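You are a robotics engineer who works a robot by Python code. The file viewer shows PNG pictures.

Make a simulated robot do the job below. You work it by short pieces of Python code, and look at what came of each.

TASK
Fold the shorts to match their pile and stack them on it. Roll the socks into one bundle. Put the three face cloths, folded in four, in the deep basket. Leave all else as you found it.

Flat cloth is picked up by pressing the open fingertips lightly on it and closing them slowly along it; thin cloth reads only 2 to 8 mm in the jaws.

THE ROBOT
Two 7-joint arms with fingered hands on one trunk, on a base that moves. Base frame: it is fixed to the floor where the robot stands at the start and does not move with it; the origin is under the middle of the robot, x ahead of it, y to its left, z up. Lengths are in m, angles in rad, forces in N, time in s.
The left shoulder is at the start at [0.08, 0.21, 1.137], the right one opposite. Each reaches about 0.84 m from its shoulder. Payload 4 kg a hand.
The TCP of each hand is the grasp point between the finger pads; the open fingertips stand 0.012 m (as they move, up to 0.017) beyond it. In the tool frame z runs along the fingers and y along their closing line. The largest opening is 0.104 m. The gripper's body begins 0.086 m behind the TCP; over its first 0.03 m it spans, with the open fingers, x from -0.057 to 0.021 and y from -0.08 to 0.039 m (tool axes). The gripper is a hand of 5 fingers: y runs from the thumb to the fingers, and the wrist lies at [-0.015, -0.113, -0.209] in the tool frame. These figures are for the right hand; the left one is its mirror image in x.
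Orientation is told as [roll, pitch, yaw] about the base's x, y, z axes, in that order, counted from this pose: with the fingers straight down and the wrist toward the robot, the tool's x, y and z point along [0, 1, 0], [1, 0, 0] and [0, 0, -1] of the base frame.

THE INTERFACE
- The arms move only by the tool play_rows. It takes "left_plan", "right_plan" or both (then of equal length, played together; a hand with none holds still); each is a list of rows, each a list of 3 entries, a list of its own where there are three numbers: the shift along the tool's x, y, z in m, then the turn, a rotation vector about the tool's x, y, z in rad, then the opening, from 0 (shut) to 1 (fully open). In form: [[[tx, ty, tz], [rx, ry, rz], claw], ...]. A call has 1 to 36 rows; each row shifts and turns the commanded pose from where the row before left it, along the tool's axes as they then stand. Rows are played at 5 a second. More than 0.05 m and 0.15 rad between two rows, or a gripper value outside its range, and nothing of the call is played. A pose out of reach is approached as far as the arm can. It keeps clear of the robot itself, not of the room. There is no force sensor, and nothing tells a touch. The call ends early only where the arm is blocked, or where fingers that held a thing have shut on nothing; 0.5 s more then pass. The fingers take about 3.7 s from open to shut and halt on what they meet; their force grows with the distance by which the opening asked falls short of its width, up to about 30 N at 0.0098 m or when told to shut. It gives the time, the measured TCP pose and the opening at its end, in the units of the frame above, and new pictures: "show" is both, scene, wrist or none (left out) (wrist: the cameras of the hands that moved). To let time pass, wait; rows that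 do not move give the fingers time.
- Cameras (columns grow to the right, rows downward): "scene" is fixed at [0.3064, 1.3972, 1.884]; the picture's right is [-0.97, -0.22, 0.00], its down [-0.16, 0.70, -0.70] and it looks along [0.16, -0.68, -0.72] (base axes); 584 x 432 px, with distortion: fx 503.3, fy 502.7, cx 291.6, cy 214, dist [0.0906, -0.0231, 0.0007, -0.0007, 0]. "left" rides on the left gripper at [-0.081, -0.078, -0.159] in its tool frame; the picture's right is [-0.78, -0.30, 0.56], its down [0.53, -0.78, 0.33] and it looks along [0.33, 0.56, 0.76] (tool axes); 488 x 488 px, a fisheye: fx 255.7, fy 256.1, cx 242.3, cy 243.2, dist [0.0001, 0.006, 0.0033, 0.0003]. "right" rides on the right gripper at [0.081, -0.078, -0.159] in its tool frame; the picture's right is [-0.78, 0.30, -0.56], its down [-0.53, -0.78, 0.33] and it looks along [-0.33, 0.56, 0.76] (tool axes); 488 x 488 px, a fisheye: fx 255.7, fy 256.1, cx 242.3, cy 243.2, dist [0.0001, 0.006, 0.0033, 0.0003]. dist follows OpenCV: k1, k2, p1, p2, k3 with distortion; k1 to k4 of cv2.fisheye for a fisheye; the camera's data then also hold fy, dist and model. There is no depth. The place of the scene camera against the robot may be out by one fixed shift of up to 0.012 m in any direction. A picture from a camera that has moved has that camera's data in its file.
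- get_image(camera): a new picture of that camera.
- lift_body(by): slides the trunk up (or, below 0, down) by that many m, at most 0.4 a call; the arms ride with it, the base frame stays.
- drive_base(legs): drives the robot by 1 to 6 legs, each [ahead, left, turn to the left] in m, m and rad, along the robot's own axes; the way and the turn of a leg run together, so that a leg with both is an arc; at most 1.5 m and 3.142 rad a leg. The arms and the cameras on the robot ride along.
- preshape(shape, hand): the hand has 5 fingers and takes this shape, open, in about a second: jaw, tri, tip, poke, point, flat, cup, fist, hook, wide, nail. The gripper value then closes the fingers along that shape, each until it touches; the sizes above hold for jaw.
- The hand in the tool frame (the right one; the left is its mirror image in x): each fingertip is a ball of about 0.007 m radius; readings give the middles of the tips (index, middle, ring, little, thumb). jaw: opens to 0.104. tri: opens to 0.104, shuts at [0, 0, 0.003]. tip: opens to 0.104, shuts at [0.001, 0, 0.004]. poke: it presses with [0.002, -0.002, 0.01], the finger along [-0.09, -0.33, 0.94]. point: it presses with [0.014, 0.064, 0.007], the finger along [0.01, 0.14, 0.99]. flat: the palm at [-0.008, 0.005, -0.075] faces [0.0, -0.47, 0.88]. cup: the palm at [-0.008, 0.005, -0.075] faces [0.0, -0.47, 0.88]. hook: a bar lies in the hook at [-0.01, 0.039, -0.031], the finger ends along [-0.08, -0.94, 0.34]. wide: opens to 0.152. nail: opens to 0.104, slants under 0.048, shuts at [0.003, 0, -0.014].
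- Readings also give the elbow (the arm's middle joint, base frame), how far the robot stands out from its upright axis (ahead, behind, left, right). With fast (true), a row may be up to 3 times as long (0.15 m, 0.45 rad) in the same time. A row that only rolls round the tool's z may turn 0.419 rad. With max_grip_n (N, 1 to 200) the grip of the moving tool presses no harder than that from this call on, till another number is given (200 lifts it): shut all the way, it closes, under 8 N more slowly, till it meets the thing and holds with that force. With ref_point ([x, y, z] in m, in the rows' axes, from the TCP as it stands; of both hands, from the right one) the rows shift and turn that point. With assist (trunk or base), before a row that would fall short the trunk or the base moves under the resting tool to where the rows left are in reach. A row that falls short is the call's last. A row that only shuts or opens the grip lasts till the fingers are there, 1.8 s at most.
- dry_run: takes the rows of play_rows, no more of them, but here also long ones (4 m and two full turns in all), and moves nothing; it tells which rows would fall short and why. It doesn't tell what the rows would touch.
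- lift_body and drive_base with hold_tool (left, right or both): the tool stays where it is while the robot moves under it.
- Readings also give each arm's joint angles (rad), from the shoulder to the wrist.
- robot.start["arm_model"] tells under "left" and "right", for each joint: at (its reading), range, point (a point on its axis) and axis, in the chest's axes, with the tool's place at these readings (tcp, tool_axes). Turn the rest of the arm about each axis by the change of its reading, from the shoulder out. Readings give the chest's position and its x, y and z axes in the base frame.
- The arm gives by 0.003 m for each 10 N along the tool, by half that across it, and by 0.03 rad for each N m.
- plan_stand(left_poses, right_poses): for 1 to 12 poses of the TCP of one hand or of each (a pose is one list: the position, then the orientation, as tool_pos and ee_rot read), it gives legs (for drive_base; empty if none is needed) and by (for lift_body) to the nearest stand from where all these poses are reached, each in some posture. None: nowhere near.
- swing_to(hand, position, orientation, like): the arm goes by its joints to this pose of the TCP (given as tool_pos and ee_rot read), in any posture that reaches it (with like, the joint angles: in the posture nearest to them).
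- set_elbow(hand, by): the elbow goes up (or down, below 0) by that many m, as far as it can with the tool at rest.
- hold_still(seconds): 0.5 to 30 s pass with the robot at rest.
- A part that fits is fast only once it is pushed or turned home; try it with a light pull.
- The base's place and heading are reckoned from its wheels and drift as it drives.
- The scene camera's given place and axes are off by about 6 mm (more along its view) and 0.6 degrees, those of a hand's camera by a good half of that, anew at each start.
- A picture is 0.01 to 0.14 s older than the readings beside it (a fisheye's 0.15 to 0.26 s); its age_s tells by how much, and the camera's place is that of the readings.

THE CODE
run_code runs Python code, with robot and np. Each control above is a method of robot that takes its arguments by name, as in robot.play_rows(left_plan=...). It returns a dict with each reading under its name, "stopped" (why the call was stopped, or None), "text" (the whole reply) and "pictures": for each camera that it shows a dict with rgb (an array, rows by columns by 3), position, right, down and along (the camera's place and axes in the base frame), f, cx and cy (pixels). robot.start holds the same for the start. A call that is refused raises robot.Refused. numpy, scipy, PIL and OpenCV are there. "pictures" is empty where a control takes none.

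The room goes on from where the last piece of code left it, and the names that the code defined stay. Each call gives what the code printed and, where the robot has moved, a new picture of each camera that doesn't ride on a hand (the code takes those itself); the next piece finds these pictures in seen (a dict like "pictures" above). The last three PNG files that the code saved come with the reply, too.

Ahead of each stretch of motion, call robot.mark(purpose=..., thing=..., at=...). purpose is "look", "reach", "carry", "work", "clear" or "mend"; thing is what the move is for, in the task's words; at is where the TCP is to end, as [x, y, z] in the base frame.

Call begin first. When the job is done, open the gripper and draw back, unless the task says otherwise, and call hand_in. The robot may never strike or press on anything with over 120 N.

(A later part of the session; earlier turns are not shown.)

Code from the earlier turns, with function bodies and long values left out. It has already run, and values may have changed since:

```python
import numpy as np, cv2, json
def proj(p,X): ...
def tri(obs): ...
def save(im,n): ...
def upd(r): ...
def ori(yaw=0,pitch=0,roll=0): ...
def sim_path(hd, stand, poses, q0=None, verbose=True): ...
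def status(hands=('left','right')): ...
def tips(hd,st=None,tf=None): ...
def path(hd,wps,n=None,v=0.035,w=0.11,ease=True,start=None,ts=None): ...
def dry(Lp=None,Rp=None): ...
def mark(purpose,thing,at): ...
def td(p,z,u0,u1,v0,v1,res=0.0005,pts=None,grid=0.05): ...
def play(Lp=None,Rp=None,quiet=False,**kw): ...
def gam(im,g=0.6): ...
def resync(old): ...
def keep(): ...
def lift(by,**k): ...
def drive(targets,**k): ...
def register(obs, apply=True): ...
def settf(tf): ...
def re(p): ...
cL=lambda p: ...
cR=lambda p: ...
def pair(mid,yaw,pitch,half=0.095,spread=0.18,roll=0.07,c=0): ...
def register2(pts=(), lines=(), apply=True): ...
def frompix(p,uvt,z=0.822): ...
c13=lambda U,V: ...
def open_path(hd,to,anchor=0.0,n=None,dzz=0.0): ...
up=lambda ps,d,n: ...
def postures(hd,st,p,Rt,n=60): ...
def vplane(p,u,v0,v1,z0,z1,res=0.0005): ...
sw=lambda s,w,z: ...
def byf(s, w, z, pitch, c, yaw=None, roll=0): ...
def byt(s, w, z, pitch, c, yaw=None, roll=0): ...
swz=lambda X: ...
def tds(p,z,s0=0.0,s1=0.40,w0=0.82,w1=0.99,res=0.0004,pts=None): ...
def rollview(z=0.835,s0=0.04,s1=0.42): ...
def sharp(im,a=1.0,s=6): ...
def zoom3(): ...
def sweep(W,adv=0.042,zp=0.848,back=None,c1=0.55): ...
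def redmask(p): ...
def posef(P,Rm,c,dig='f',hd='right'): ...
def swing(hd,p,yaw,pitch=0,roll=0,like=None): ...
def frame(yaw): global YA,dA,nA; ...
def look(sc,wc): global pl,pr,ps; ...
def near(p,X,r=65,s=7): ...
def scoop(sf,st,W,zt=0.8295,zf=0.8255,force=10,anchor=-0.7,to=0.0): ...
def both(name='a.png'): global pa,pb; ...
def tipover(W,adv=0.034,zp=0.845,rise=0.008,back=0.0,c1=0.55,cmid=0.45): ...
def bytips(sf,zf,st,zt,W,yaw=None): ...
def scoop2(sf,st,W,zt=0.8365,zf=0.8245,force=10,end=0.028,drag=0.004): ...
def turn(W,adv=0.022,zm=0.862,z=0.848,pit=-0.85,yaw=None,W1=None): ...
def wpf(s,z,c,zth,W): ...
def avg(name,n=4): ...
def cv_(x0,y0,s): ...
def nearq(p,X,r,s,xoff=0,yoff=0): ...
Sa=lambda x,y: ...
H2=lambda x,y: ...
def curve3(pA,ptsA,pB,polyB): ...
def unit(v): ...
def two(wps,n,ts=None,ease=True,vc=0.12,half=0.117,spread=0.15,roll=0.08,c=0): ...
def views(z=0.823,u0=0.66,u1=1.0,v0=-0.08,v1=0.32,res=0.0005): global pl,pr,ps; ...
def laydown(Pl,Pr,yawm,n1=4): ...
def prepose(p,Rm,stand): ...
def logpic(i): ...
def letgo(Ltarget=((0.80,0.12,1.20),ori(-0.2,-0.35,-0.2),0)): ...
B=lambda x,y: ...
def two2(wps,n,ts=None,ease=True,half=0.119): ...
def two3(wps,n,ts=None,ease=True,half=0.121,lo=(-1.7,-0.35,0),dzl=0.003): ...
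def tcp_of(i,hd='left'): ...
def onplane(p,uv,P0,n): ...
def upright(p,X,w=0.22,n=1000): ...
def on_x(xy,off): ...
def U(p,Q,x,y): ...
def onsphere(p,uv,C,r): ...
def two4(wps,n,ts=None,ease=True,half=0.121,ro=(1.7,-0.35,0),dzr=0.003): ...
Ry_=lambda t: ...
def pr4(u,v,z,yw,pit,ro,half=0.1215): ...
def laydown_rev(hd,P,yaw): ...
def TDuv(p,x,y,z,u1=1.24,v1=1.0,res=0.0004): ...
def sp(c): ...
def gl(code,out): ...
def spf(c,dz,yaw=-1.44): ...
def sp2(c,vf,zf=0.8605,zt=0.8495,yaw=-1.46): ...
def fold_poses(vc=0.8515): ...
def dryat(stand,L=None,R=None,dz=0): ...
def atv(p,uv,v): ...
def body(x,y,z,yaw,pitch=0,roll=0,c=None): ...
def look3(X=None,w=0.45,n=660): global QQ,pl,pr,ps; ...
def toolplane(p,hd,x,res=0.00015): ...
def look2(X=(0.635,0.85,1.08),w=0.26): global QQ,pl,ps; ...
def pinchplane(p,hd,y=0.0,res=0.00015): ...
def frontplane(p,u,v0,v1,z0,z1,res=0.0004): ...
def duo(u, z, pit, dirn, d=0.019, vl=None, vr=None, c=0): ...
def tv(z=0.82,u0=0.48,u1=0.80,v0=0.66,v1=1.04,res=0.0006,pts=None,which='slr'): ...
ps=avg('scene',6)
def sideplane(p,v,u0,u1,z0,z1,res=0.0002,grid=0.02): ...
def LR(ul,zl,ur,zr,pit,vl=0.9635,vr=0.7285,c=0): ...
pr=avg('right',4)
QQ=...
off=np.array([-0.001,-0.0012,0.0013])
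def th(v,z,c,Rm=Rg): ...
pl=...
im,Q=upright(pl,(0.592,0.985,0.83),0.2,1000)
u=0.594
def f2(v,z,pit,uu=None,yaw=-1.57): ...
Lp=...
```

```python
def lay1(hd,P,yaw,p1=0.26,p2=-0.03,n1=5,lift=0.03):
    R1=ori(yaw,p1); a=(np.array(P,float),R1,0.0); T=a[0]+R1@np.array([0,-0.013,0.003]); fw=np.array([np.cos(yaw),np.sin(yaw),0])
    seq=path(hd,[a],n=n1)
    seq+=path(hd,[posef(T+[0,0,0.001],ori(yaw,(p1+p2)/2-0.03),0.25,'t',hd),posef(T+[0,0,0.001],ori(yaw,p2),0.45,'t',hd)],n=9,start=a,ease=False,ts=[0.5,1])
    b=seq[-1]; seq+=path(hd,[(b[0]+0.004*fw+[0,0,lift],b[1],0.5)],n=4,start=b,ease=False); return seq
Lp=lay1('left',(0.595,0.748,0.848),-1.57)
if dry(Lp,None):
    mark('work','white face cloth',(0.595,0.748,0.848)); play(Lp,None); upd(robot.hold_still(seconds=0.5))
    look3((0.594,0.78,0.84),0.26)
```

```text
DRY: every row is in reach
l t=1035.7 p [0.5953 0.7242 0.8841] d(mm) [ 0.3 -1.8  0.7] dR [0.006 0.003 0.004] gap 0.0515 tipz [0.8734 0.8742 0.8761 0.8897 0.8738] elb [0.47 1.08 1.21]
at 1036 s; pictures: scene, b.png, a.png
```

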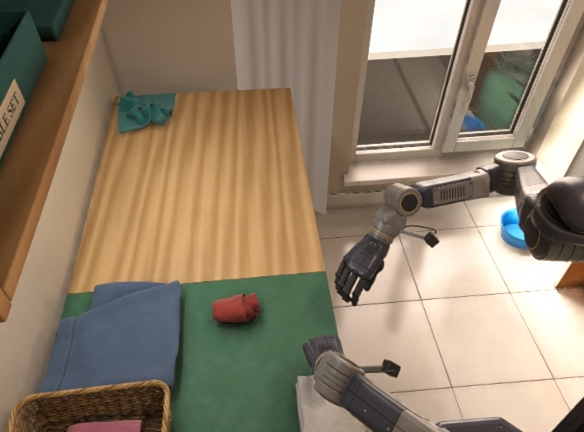

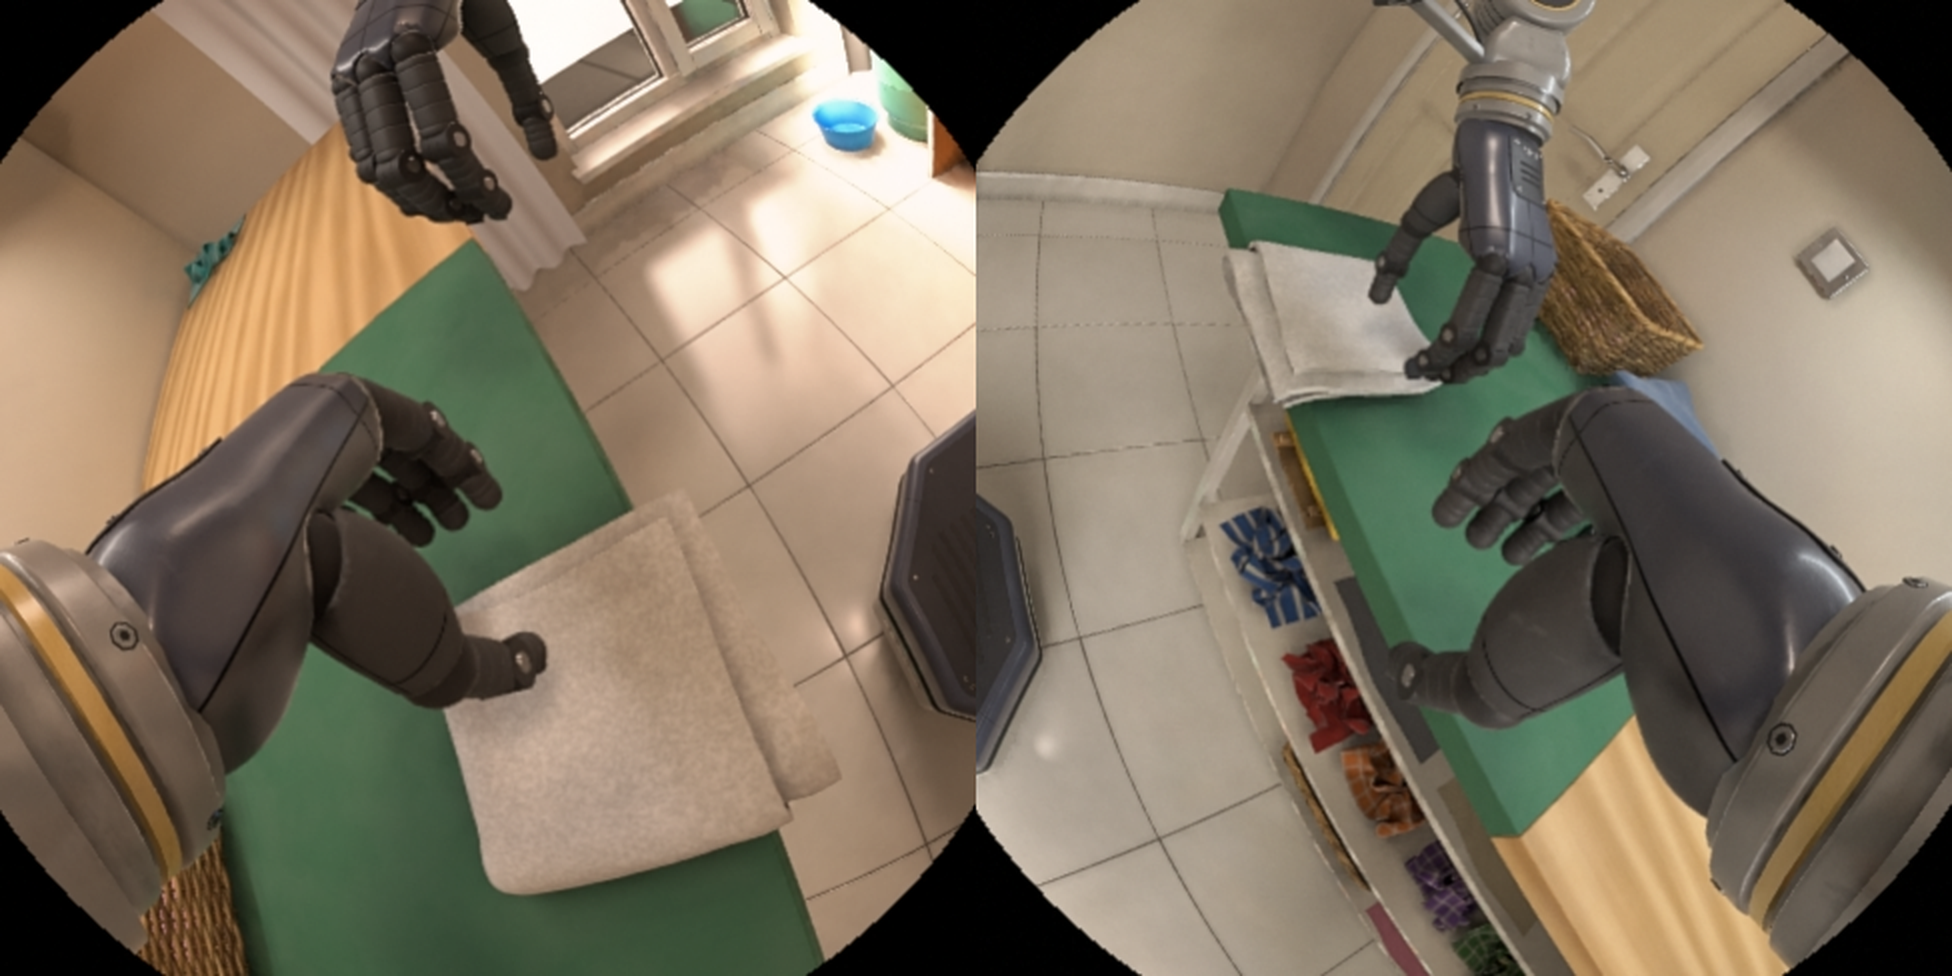

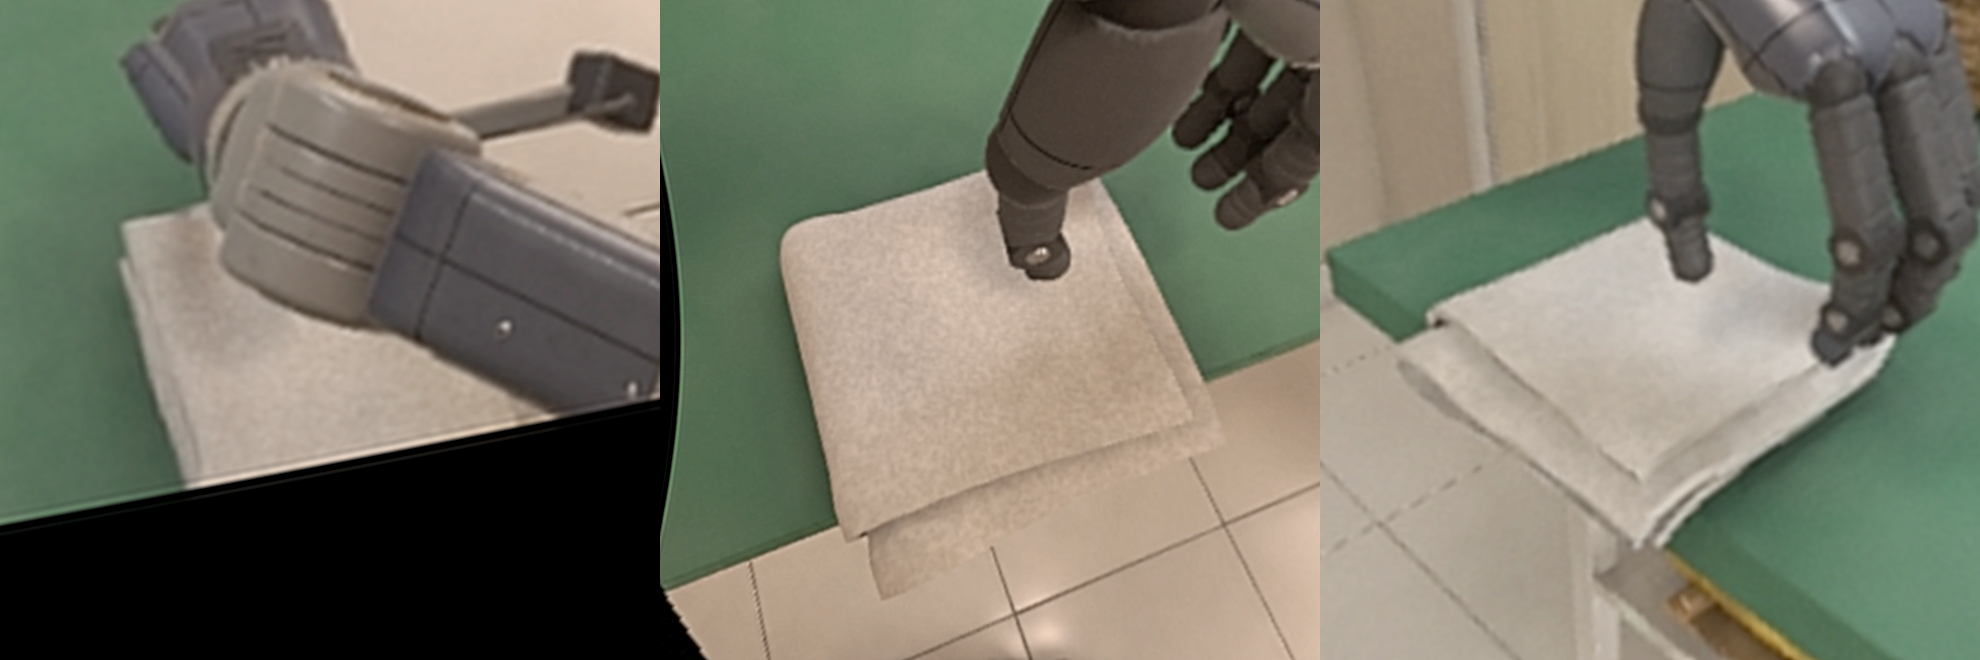

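```python
def thp(P,c,Rm): return posef(np.array(P)-off,Rm,c,'t','left')
for yw,pt in((-0.1,-0.8),(-0.25,-0.8),(-0.4,-0.8)):
    Rg=ori(yw,pt)
    Lp=path('left',[((0.555,0.755,0.905),ori(-0.95,-0.3),0.5),thp((0.485,0.782,0.815),0.5,ori(yw-0.1,pt+0.05)),thp((0.535,0.78,0.80),0.5,Rg),thp((0.55,0.78,0.835),0.1,Rg)],n=30)
    print(yw); dry(Lp,None)
    sim_path('left',(0.0878,0.855,-0.01,1.185),[(p,R_) for p,R_,c in Lp[5::6]])
```

```text
-0.1
DRY: every row is in reach
left [0.582 0.737 0.897] err 0.000 0.00 q [ 0.12  1.72 -2.14  1.32 -0.72  0.37  2.42] elbow [0.46 1.11 1.24]
left [0.556 0.755 0.905] err 0.000 0.00 q [ 0.04  1.95 -2.48  1.72 -0.28 -0.36  2.51] elbow [0.44 1.08 1.31]
left [0.526 0.77  0.881] err 0.000 0.00 q [ 0.02  1.62 -2.4   1.9  -0.08 -1.19  2.25] elbow [0.47 1.08 1.22]
left [0.508 0.779 0.839] err 0.000 0.00 q [-0.11  1.13 -2.29  1.67 -0.25 -1.79  2.23] elbow [0.45 1.04 1.07]
left [0.558 0.78  0.845] err 0.000 0.00 q [-0.05  1.06 -2.15  1.54 -0.34 -1.71  2.12] elbow [0.44 1.06 1.05]
-0.25
DRY: every row is in reach
left [0.583 0.736 0.897] err 0.000 0.00 q [ 0.12  1.71 -2.13  1.3  -0.72  0.4   2.41] elbow [0.46 1.11 1.24]
left [0.559 0.753 0.905] err 0.000 0.00 q [ 0.04  1.95 -2.47  1.69 -0.34 -0.3   2.54] elbow [0.44 1.08 1.31]
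left [0.527 0.767 0.882] err 0.000 0.00 q [ 0.07  1.64 -2.4   1.9  -0.16 -1.07  2.25] elbow [0.47 1.09 1.22]
left [0.509 0.775 0.837] err 0.000 0.00 q [ 0.01  1.13 -2.34  1.71 -0.41 -1.64  2.19] elbow [0.45 1.08 1.07]
left [0.558 0.779 0.845] err 0.000 0.00 q [ 0.09  1.06 -2.2   1.61 -0.5  -1.55  2.09] elbow [0.43 1.1  1.05]
-0.4
DRY: every row is in reach
left [0.585 0.735 0.897] err 0.000 0.00 q [ 0.12  1.7  -2.11  1.28 -0.73  0.42  2.39] elbow [0.46 1.11 1.24]
left [0.562 0.752 0.905] err 0.000 0.00 q [ 0.05  1.94 -2.46  1.66 -0.4  -0.23  2.56] elbow [0.44 1.08 1.31]
left [0.528 0.765 0.883] err 0.000 0.00 q [ 0.12  1.65 -2.39  1.89 -0.24 -0.95  2.25] elbow [0.46 1.11 1.23]
left [0.512 0.772 0.835] err 0.000 0.00 q [ 0.13  1.13 -2.37  1.73 -0.57 -1.46  2.18] elbow [0.44 1.11 1.07]
left [0.557 0.778 0.845] err 0.000 0.00 q [ 0.23  1.06 -2.25  1.65 -0.64 -1.36  2.09] elbow [0.43 1.14 1.05]
at 1036 s; pictures: scene
```

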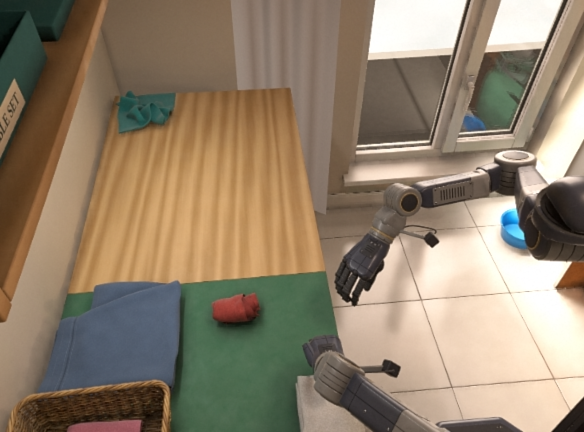

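```python
Rg=ori(-0.15,-0.82)
Lp=path('left',[((0.555,0.755,0.903),ori(-0.95,-0.3),0.5),thp((0.478,0.783,0.825),0.5,ori(-0.3,-0.75)),thp((0.492,0.781,0.802),0.5,Rg)],n=20)
print(min(min((p+R_@np.array([x,0.007+0.052*c,0.004]))[2] for x in(-0.006,0.011,0.028)) for p,R_,c in Lp))
if dry(Lp,None):
    mark('reach','white face cloth',Lp[-1][0]); play(Lp,None); upd(robot.hold_still(seconds=0.5))
    look3((0.54,0.785,0.825),0.2); print(tips('left').round(4))
```

```text
0.8490045493844145
DRY: every row is in reach
l t=1040.7 p [0.5138 0.7787 0.828 ] d(mm) [ 0.  -0.4  0.4] dR [ 0.006 -0.001  0.007] gap 0.0515 tipz [0.8423 0.8424 0.8438 0.8549 0.794 ] elb [0.42 1.07 1.01]
[[0.5386 0.7689 0.8492]
 [0.5399 0.7849 0.8493]
 [0.5409 0.8028 0.8507]
 [0.5347 0.8181 0.8618]
 [0.4922 0.7824 0.8009]]
at 1041 s; pictures: scene, b.png, a.png
```

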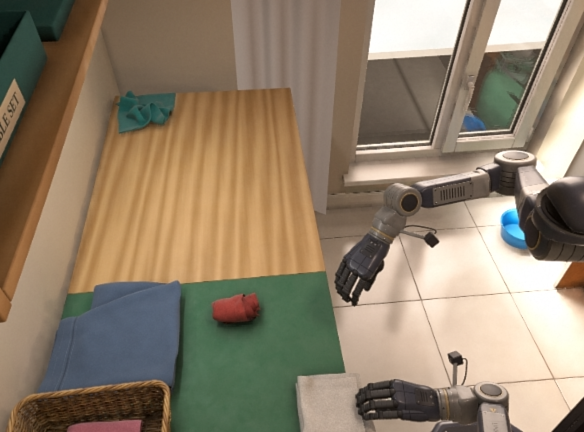

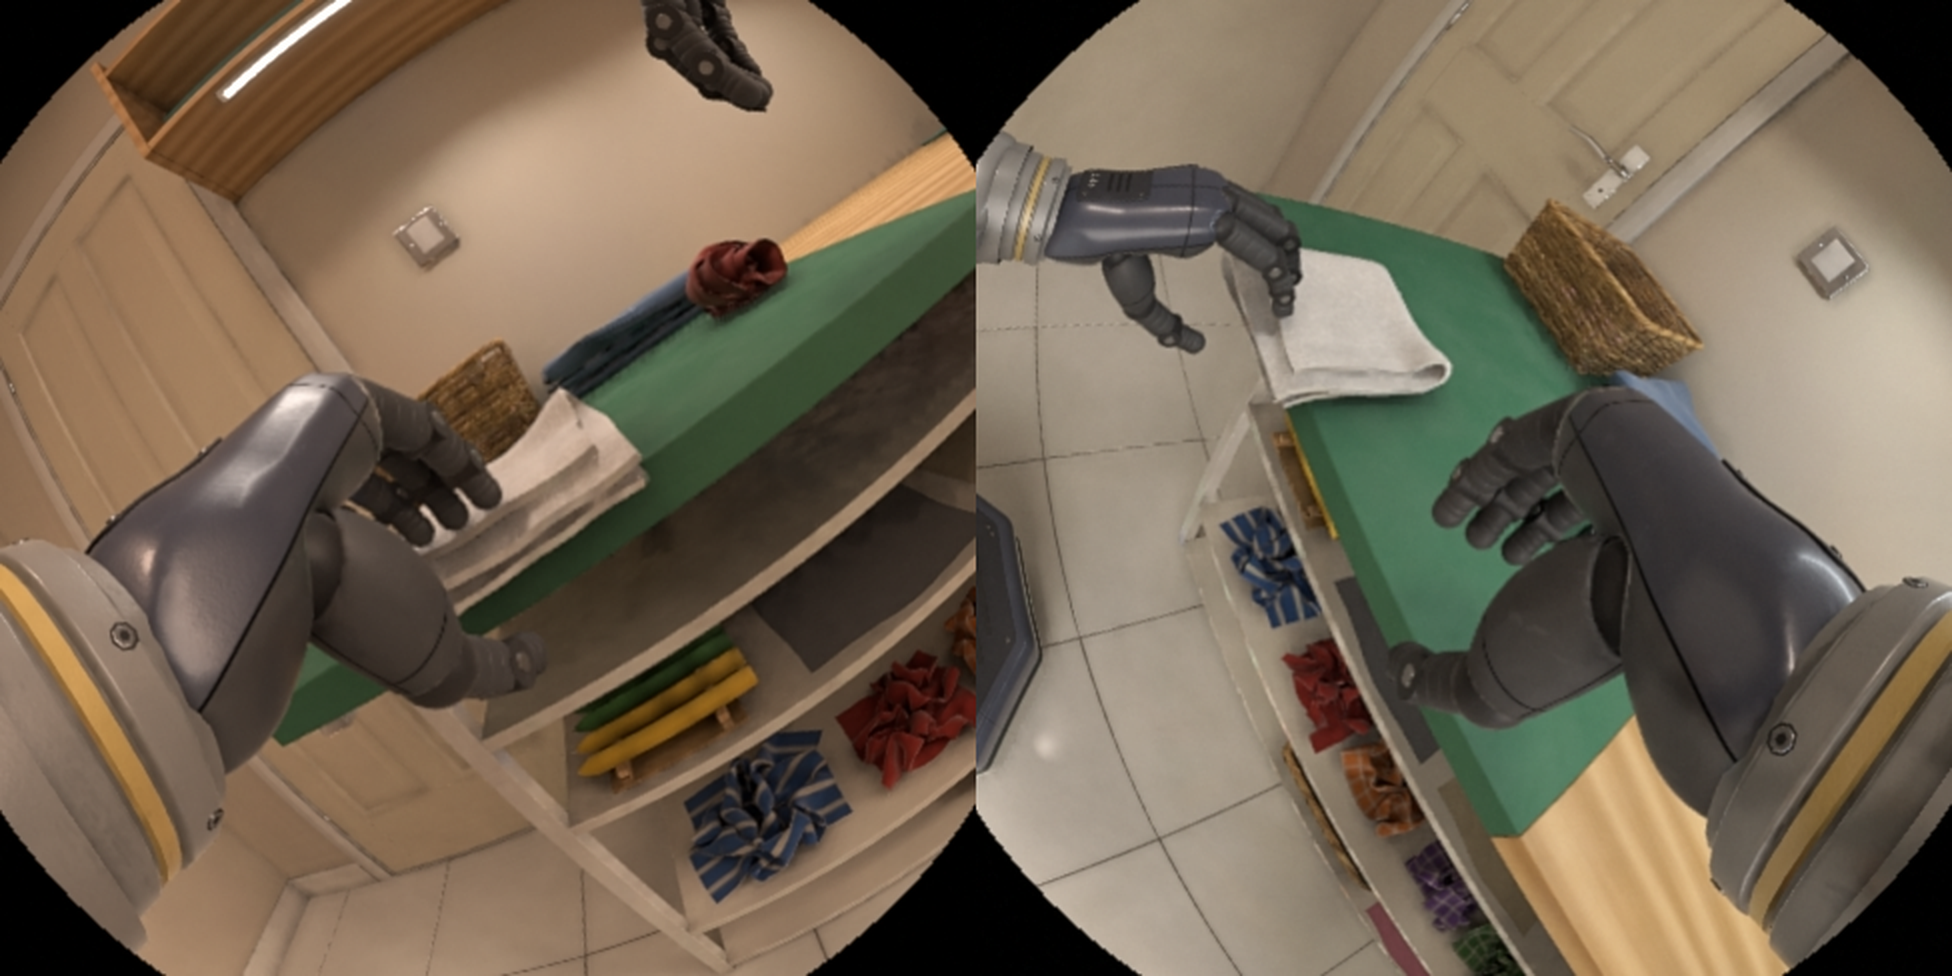

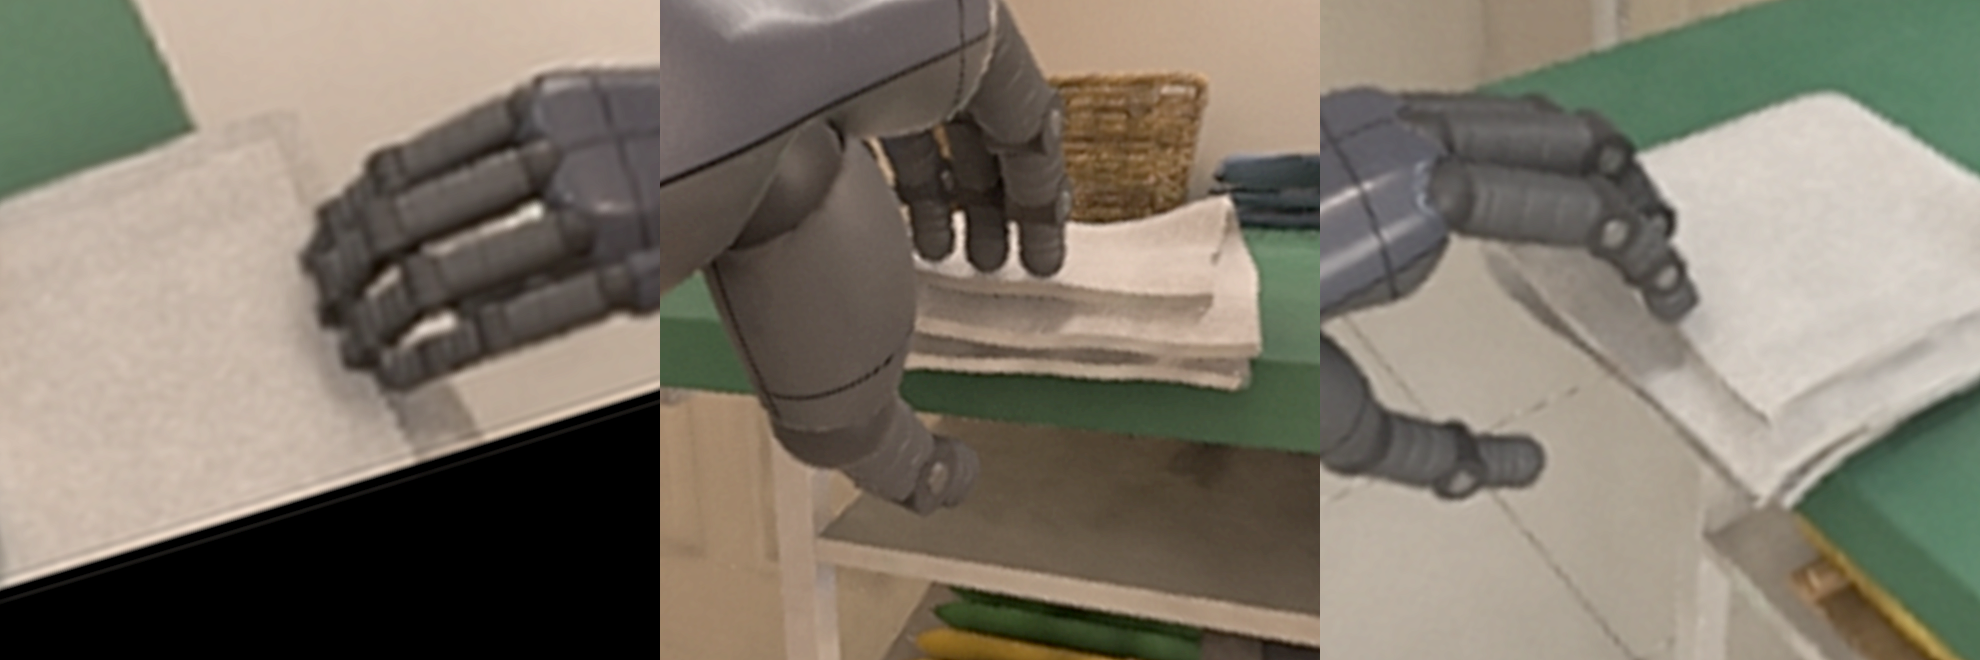

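```python
pl=avg('left',4); pr=avg('right',4)
# top front edge of the table in both hand cameras
def edge_profile(p,v,z=0.82):
    us=np.arange(0.52,0.58,0.0005); X=np.c_[us,np.full_like(us,v),np.full_like(us,z)]
    uv=np.array(proj(p,X)).astype(np.float32); g=cv2.remap(p['rgb'][...,1].astype(np.float32),uv[None,:,0],uv[None,:,1],cv2.INTER_LINEAR)[0]
    d=np.convolve(np.gradient(g),np.ones(7)/7,'same'); d[:6]=0; d[-6:]=0; return us[np.argmax(d)]
for v in (0.62,0.66,0.69): print(v,edge_profile(pl,v),edge_profile(pr,v))
ims=[]
for p in (pl,pr):
    im,Q=upright(p,(0.535,0.75,0.822),0.11,950); im=sharp(gam(im,0.8),1.0,8).copy(); ims.append(im)
save(np.hstack(ims),'a.png')
```

```text
0.62 0.5479999999999969 0.5254999999999994
0.66 0.547499999999997 0.5259999999999994
0.69 0.546999999999997 0.5264999999999993
at 1041 s; pictures: a.png
```

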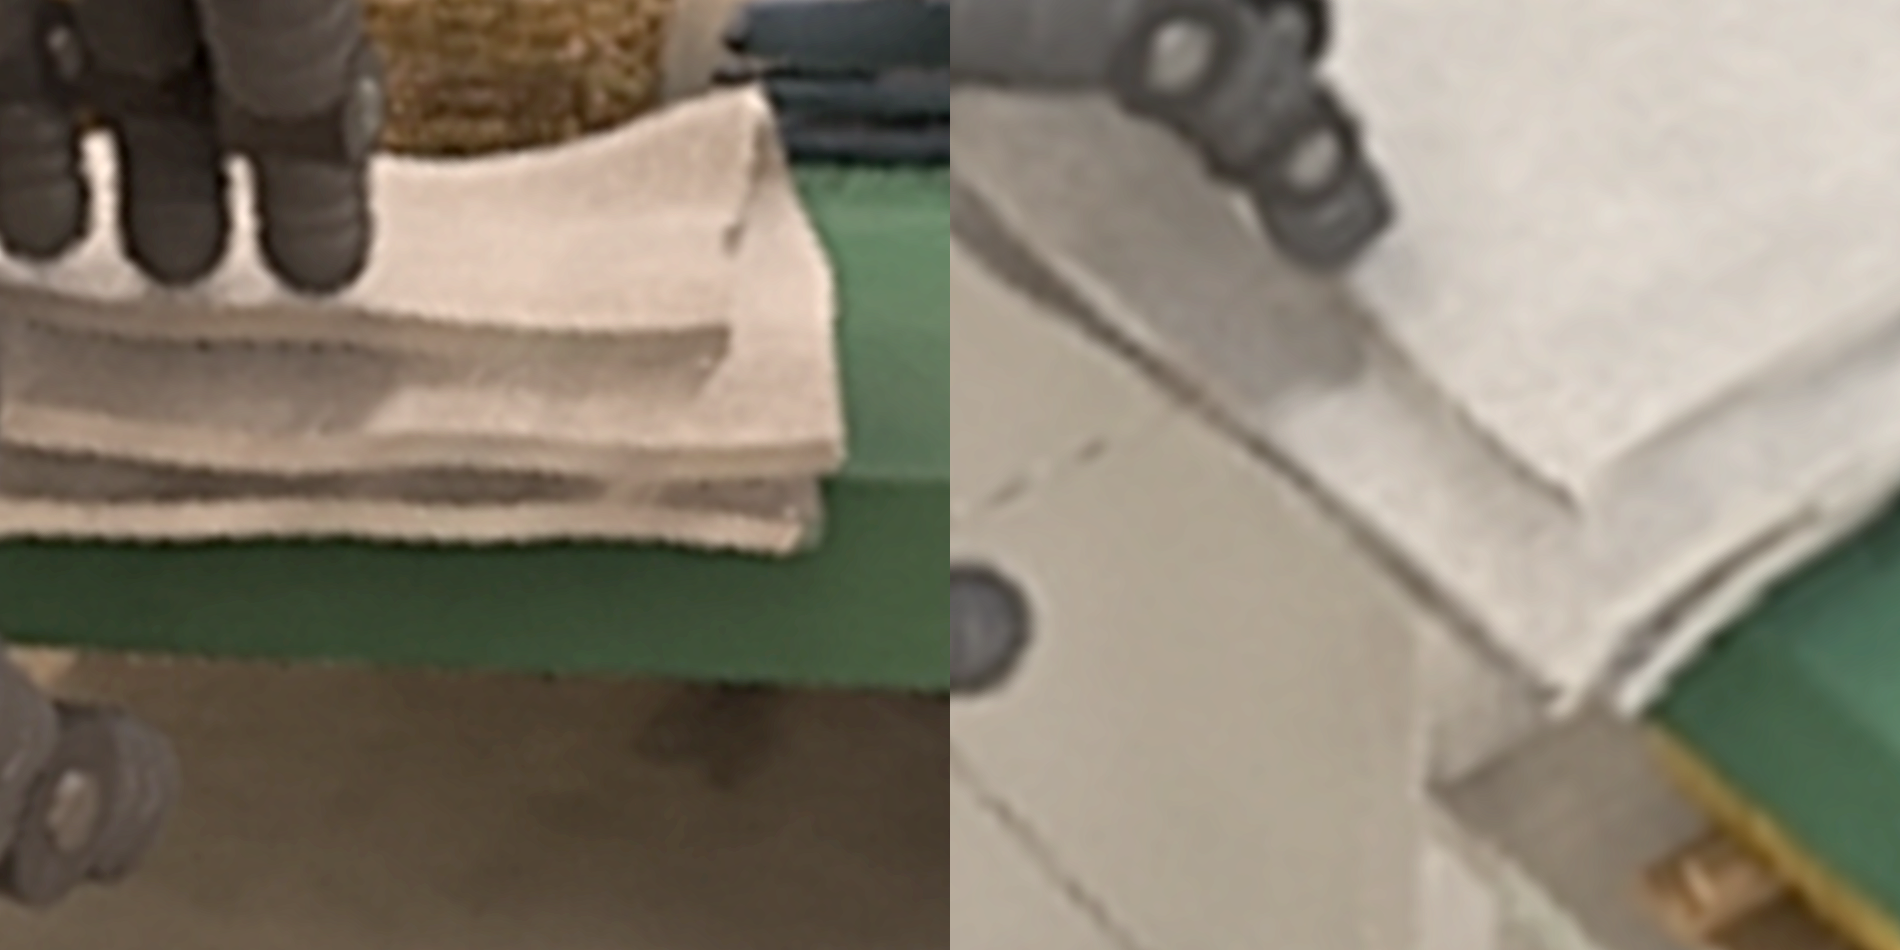

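```python
off=np.array([0.0,0.001,-0.001])
Lp=path('left',[thp((0.520,0.774,0.799),0.52,Rg),thp((0.5375,0.772,0.801),0.52,Rg),thp((0.539,0.772,0.824),0.45,Rg)],n=13)
if dry(Lp,None):
    mark('reach','white face cloth',Lp[-1][0]); play(Lp,None); upd(robot.hold_still(seconds=0.5))
    pl=avg('left',3); pr=avg('right',3); ims=[]
    for p in (pl,pr):
        im,Q=upright(p,(0.535,0.76,0.826),0.12,950); ims.append(sharp(gam(im,0.7),1.0,8))
    save(np.hstack(ims),'a.png'); print(tips('left').round(4))
```

```text
DRY: every row is in reach
l t=1044.1 p [0.5576 0.7673 0.8506] d(mm) [-0.5 -0.8  0.6] dR [ 0.006 -0.001  0.005] gap 0.0475 tipz [0.8627 0.8644 0.8659 0.8756 0.8179] elb [0.42 1.08 1.02]
[[0.5804 0.7575 0.8696]
 [0.5825 0.7755 0.8713]
 [0.5831 0.7916 0.8728]
 [0.5778 0.8068 0.8825]
 [0.538  0.7699 0.8248]]
at 1045 s; pictures: scene, a.png
```

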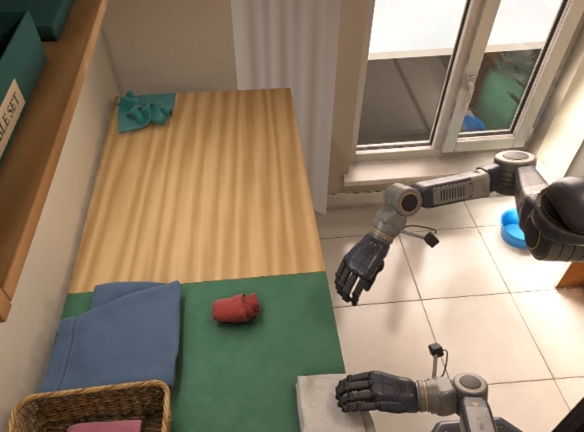

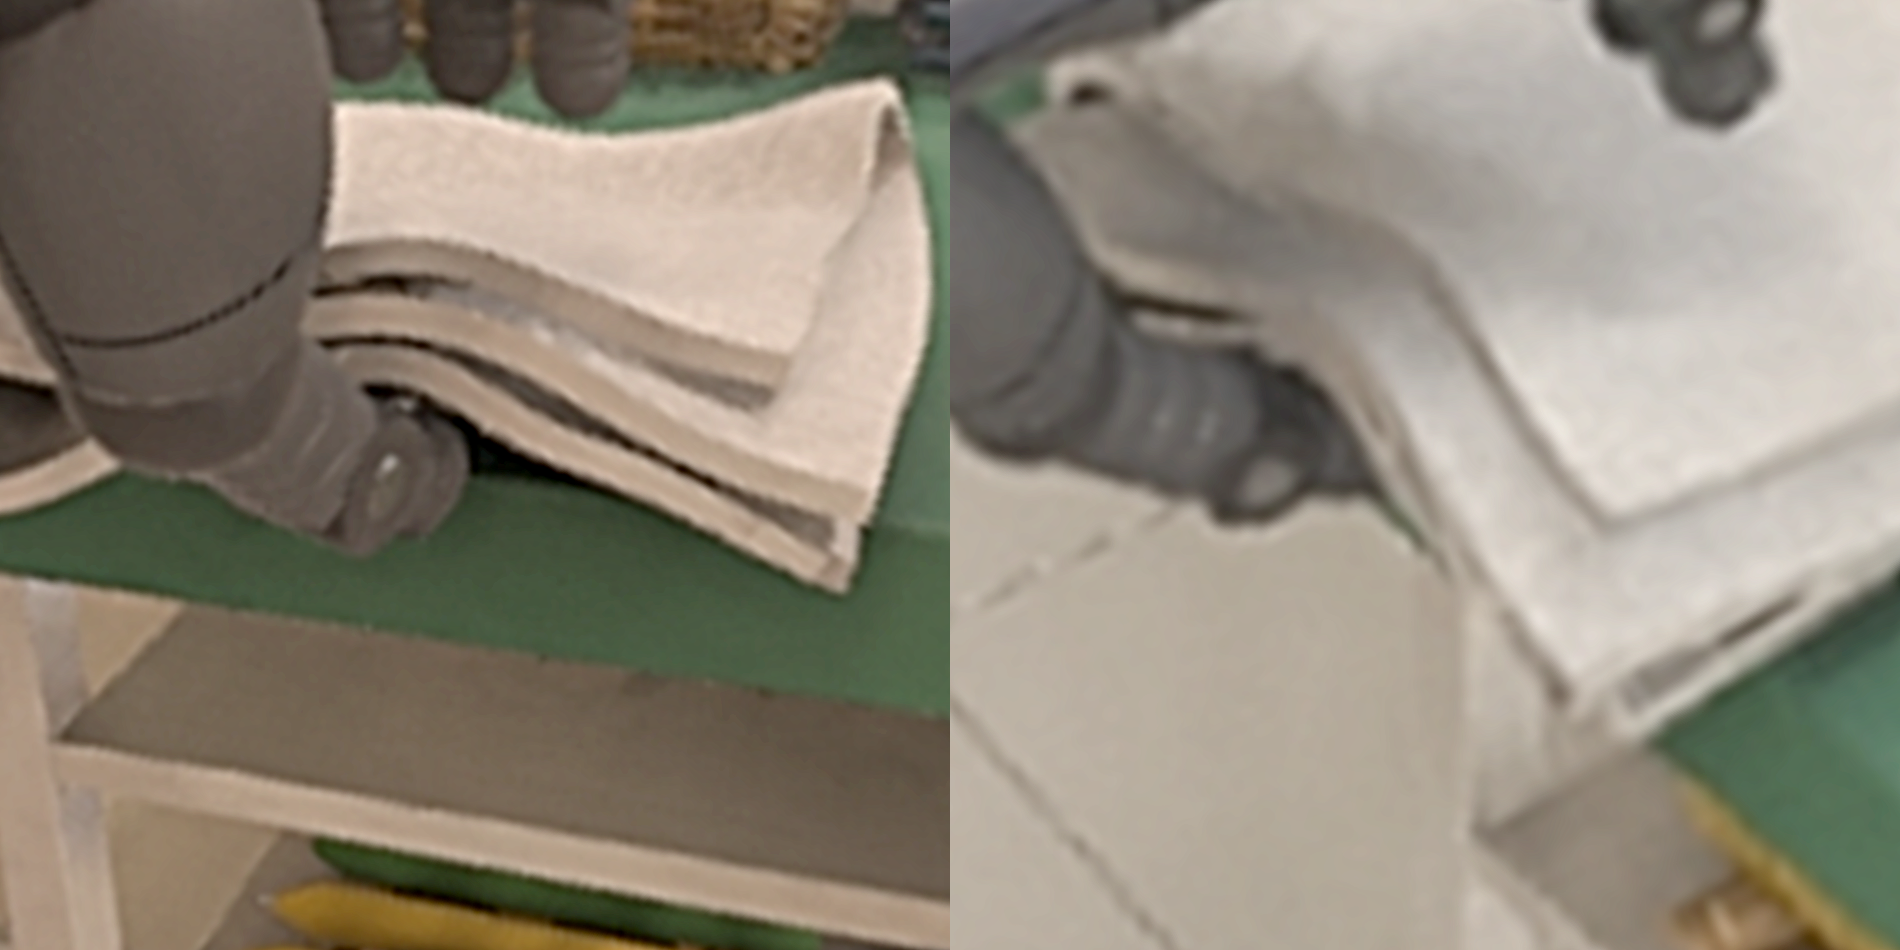

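```python
Lp=path('left',[thp((0.542,0.772,0.8295),0.42,Rg),thp((0.556,0.772,0.831),0.36,Rg)],n=6)
for c in (0.32,0.28,0.24,0.2,0.16,0.12,0.08,0.04,0,0,0):
    q=thp((0.556,0.772,0.8315),max(c,0.15),Rg); Lp.append((q[0],q[1],c))
play(Lp,None,max_grip_n=12); upd(robot.hold_still(seconds=0.5)); status(['left'])
pl=avg('left',3); pr=avg('right',3); ims=[]
for p in (pl,pr):
    im,Q=upright(p,(0.55,0.76,0.835),0.16,950); ims.append(sharp(gam(im,0.7),1.0,8))
save(np.hstack(ims),'a.png')
```

```text
l t=1048.7 p [0.5647 0.7688 0.8463] d(mm) [ 0.2 -0.9  0.2] dR [ 0.006 -0.001  0.005] gap 0.0086 tipz [0.8452 0.8451 0.8447 0.855  0.8301] elb [0.42 1.08 1.02]
t 1049.3 stopped None base [ 0.0878  0.8554 -0.0106  1.1849]
  left [0.5647 0.7688 0.8464] rpy [ 0.009 -0.82  -0.152] gap 0.0079 elbow [0.42 1.08 1.02] q [ 0.01  0.96 -2.06  1.52 -0.51 -1.62  2.  ]
at 1049 s; pictures: scene, a.png
```

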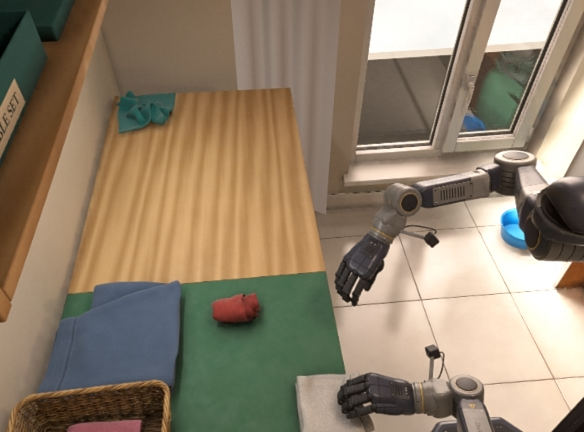

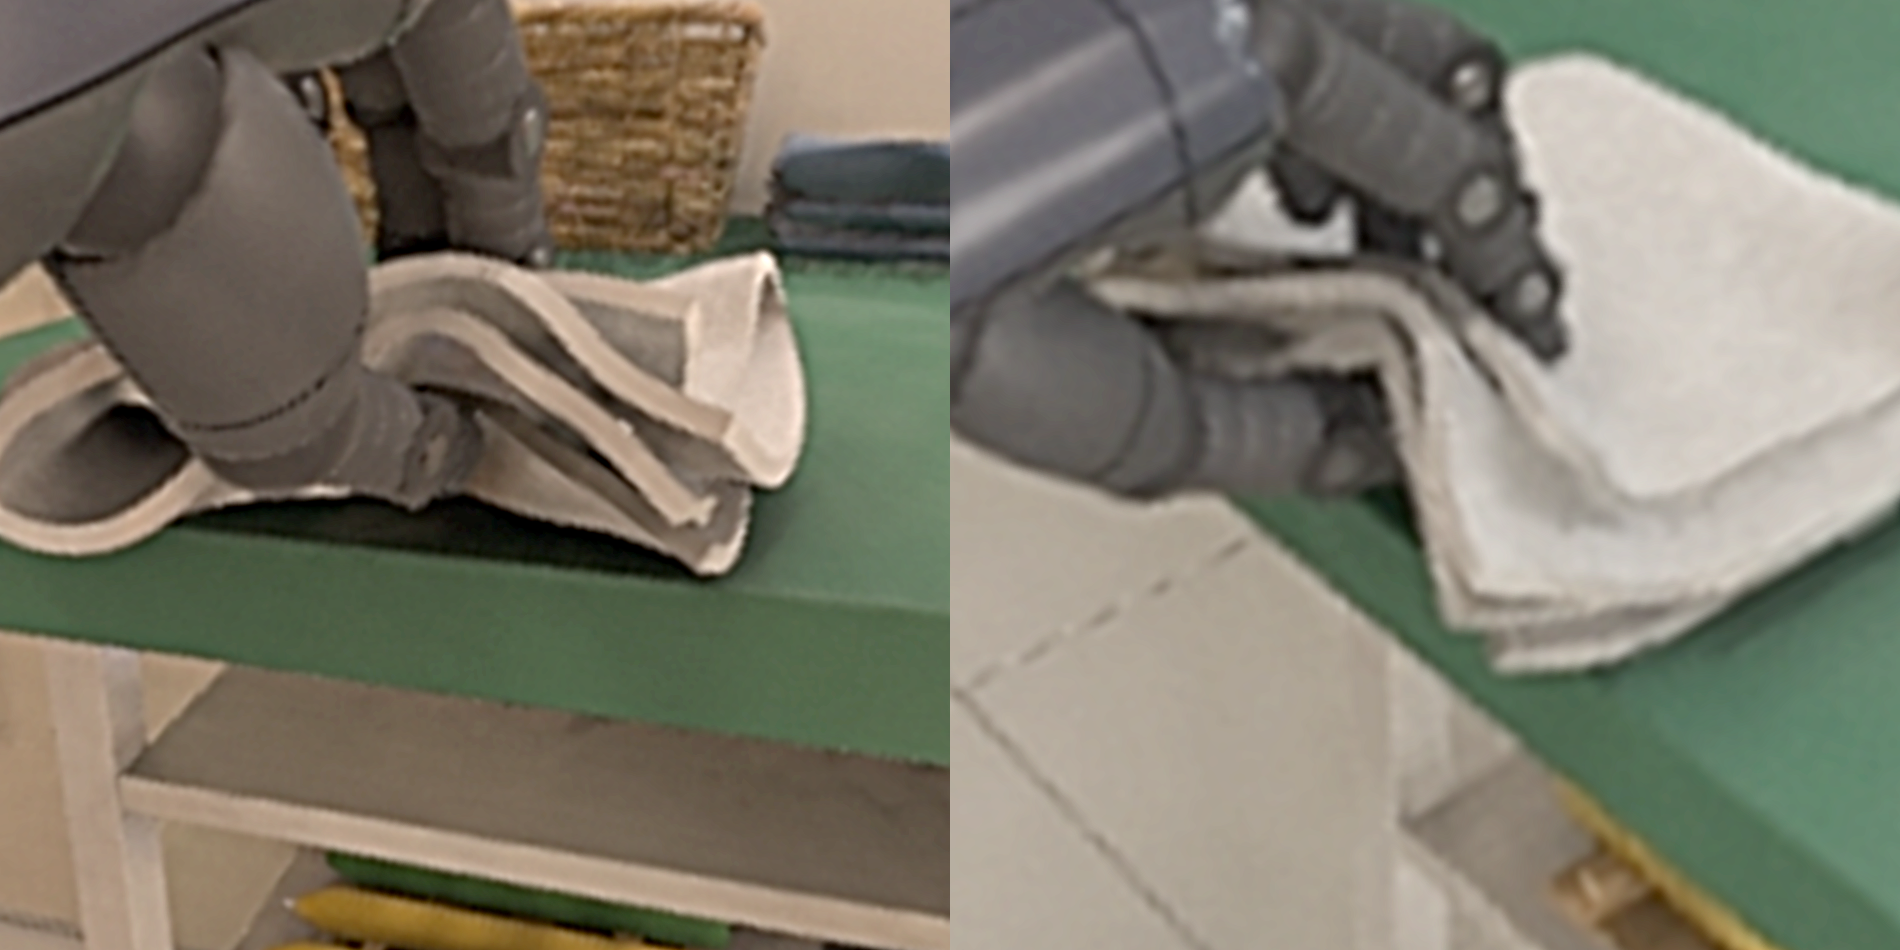

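```python
mark('mend','white face cloth',(0.54,0.77,0.822))
q=thp((0.556,0.772,0.8315),0.15,Rg)
Lp=[(q[0],q[1],0.14)]+[thp((0.556,0.772,0.831),c,Rg) for c in (0.2,0.25,0.3)]
Lp+=path('left',[thp((0.538,0.772,0.828),0.32,Rg),thp((0.5365,0.773,0.808),0.32,Rg)],n=8,start=Lp[-1])
play(Lp,None); upd(robot.hold_still(seconds=0.5))
def lookd(X=(0.535,0.76,0.826),w=0.14):
    global pl,pr,ps
    pl=avg('left',3); pr=avg('right',3); ps=avg('scene',3); ims=[]
    for p in (pl,pr):
        im,Q=upright(p,X,w,950); ims.append(sharp(gam(im,0.7),1.0,8))
    save(np.hstack(ims),'a.png'); print(tips('left').round(4))
lookd(); save(td(ps,0.835,0.48,0.72,0.66,0.86,res=0.0003),'c.png')
```

```text
l t=1052.6 p [0.5506 0.7687 0.8294] d(mm) [-0.3 -1.1  0.3] dR [ 0.006 -0.001  0.005] gap 0.0314 tipz [0.8375 0.8364 0.8405 0.8497 0.8027] elb [0.41 1.08 1.01]
[[0.5686 0.7602 0.8444]
 [0.5709 0.7769 0.8433]
 [0.5703 0.7945 0.8474]
 [0.5658 0.8094 0.8566]
 [0.5365 0.7704 0.8096]]
at 1053 s; pictures: scene, a.png, c.png
```

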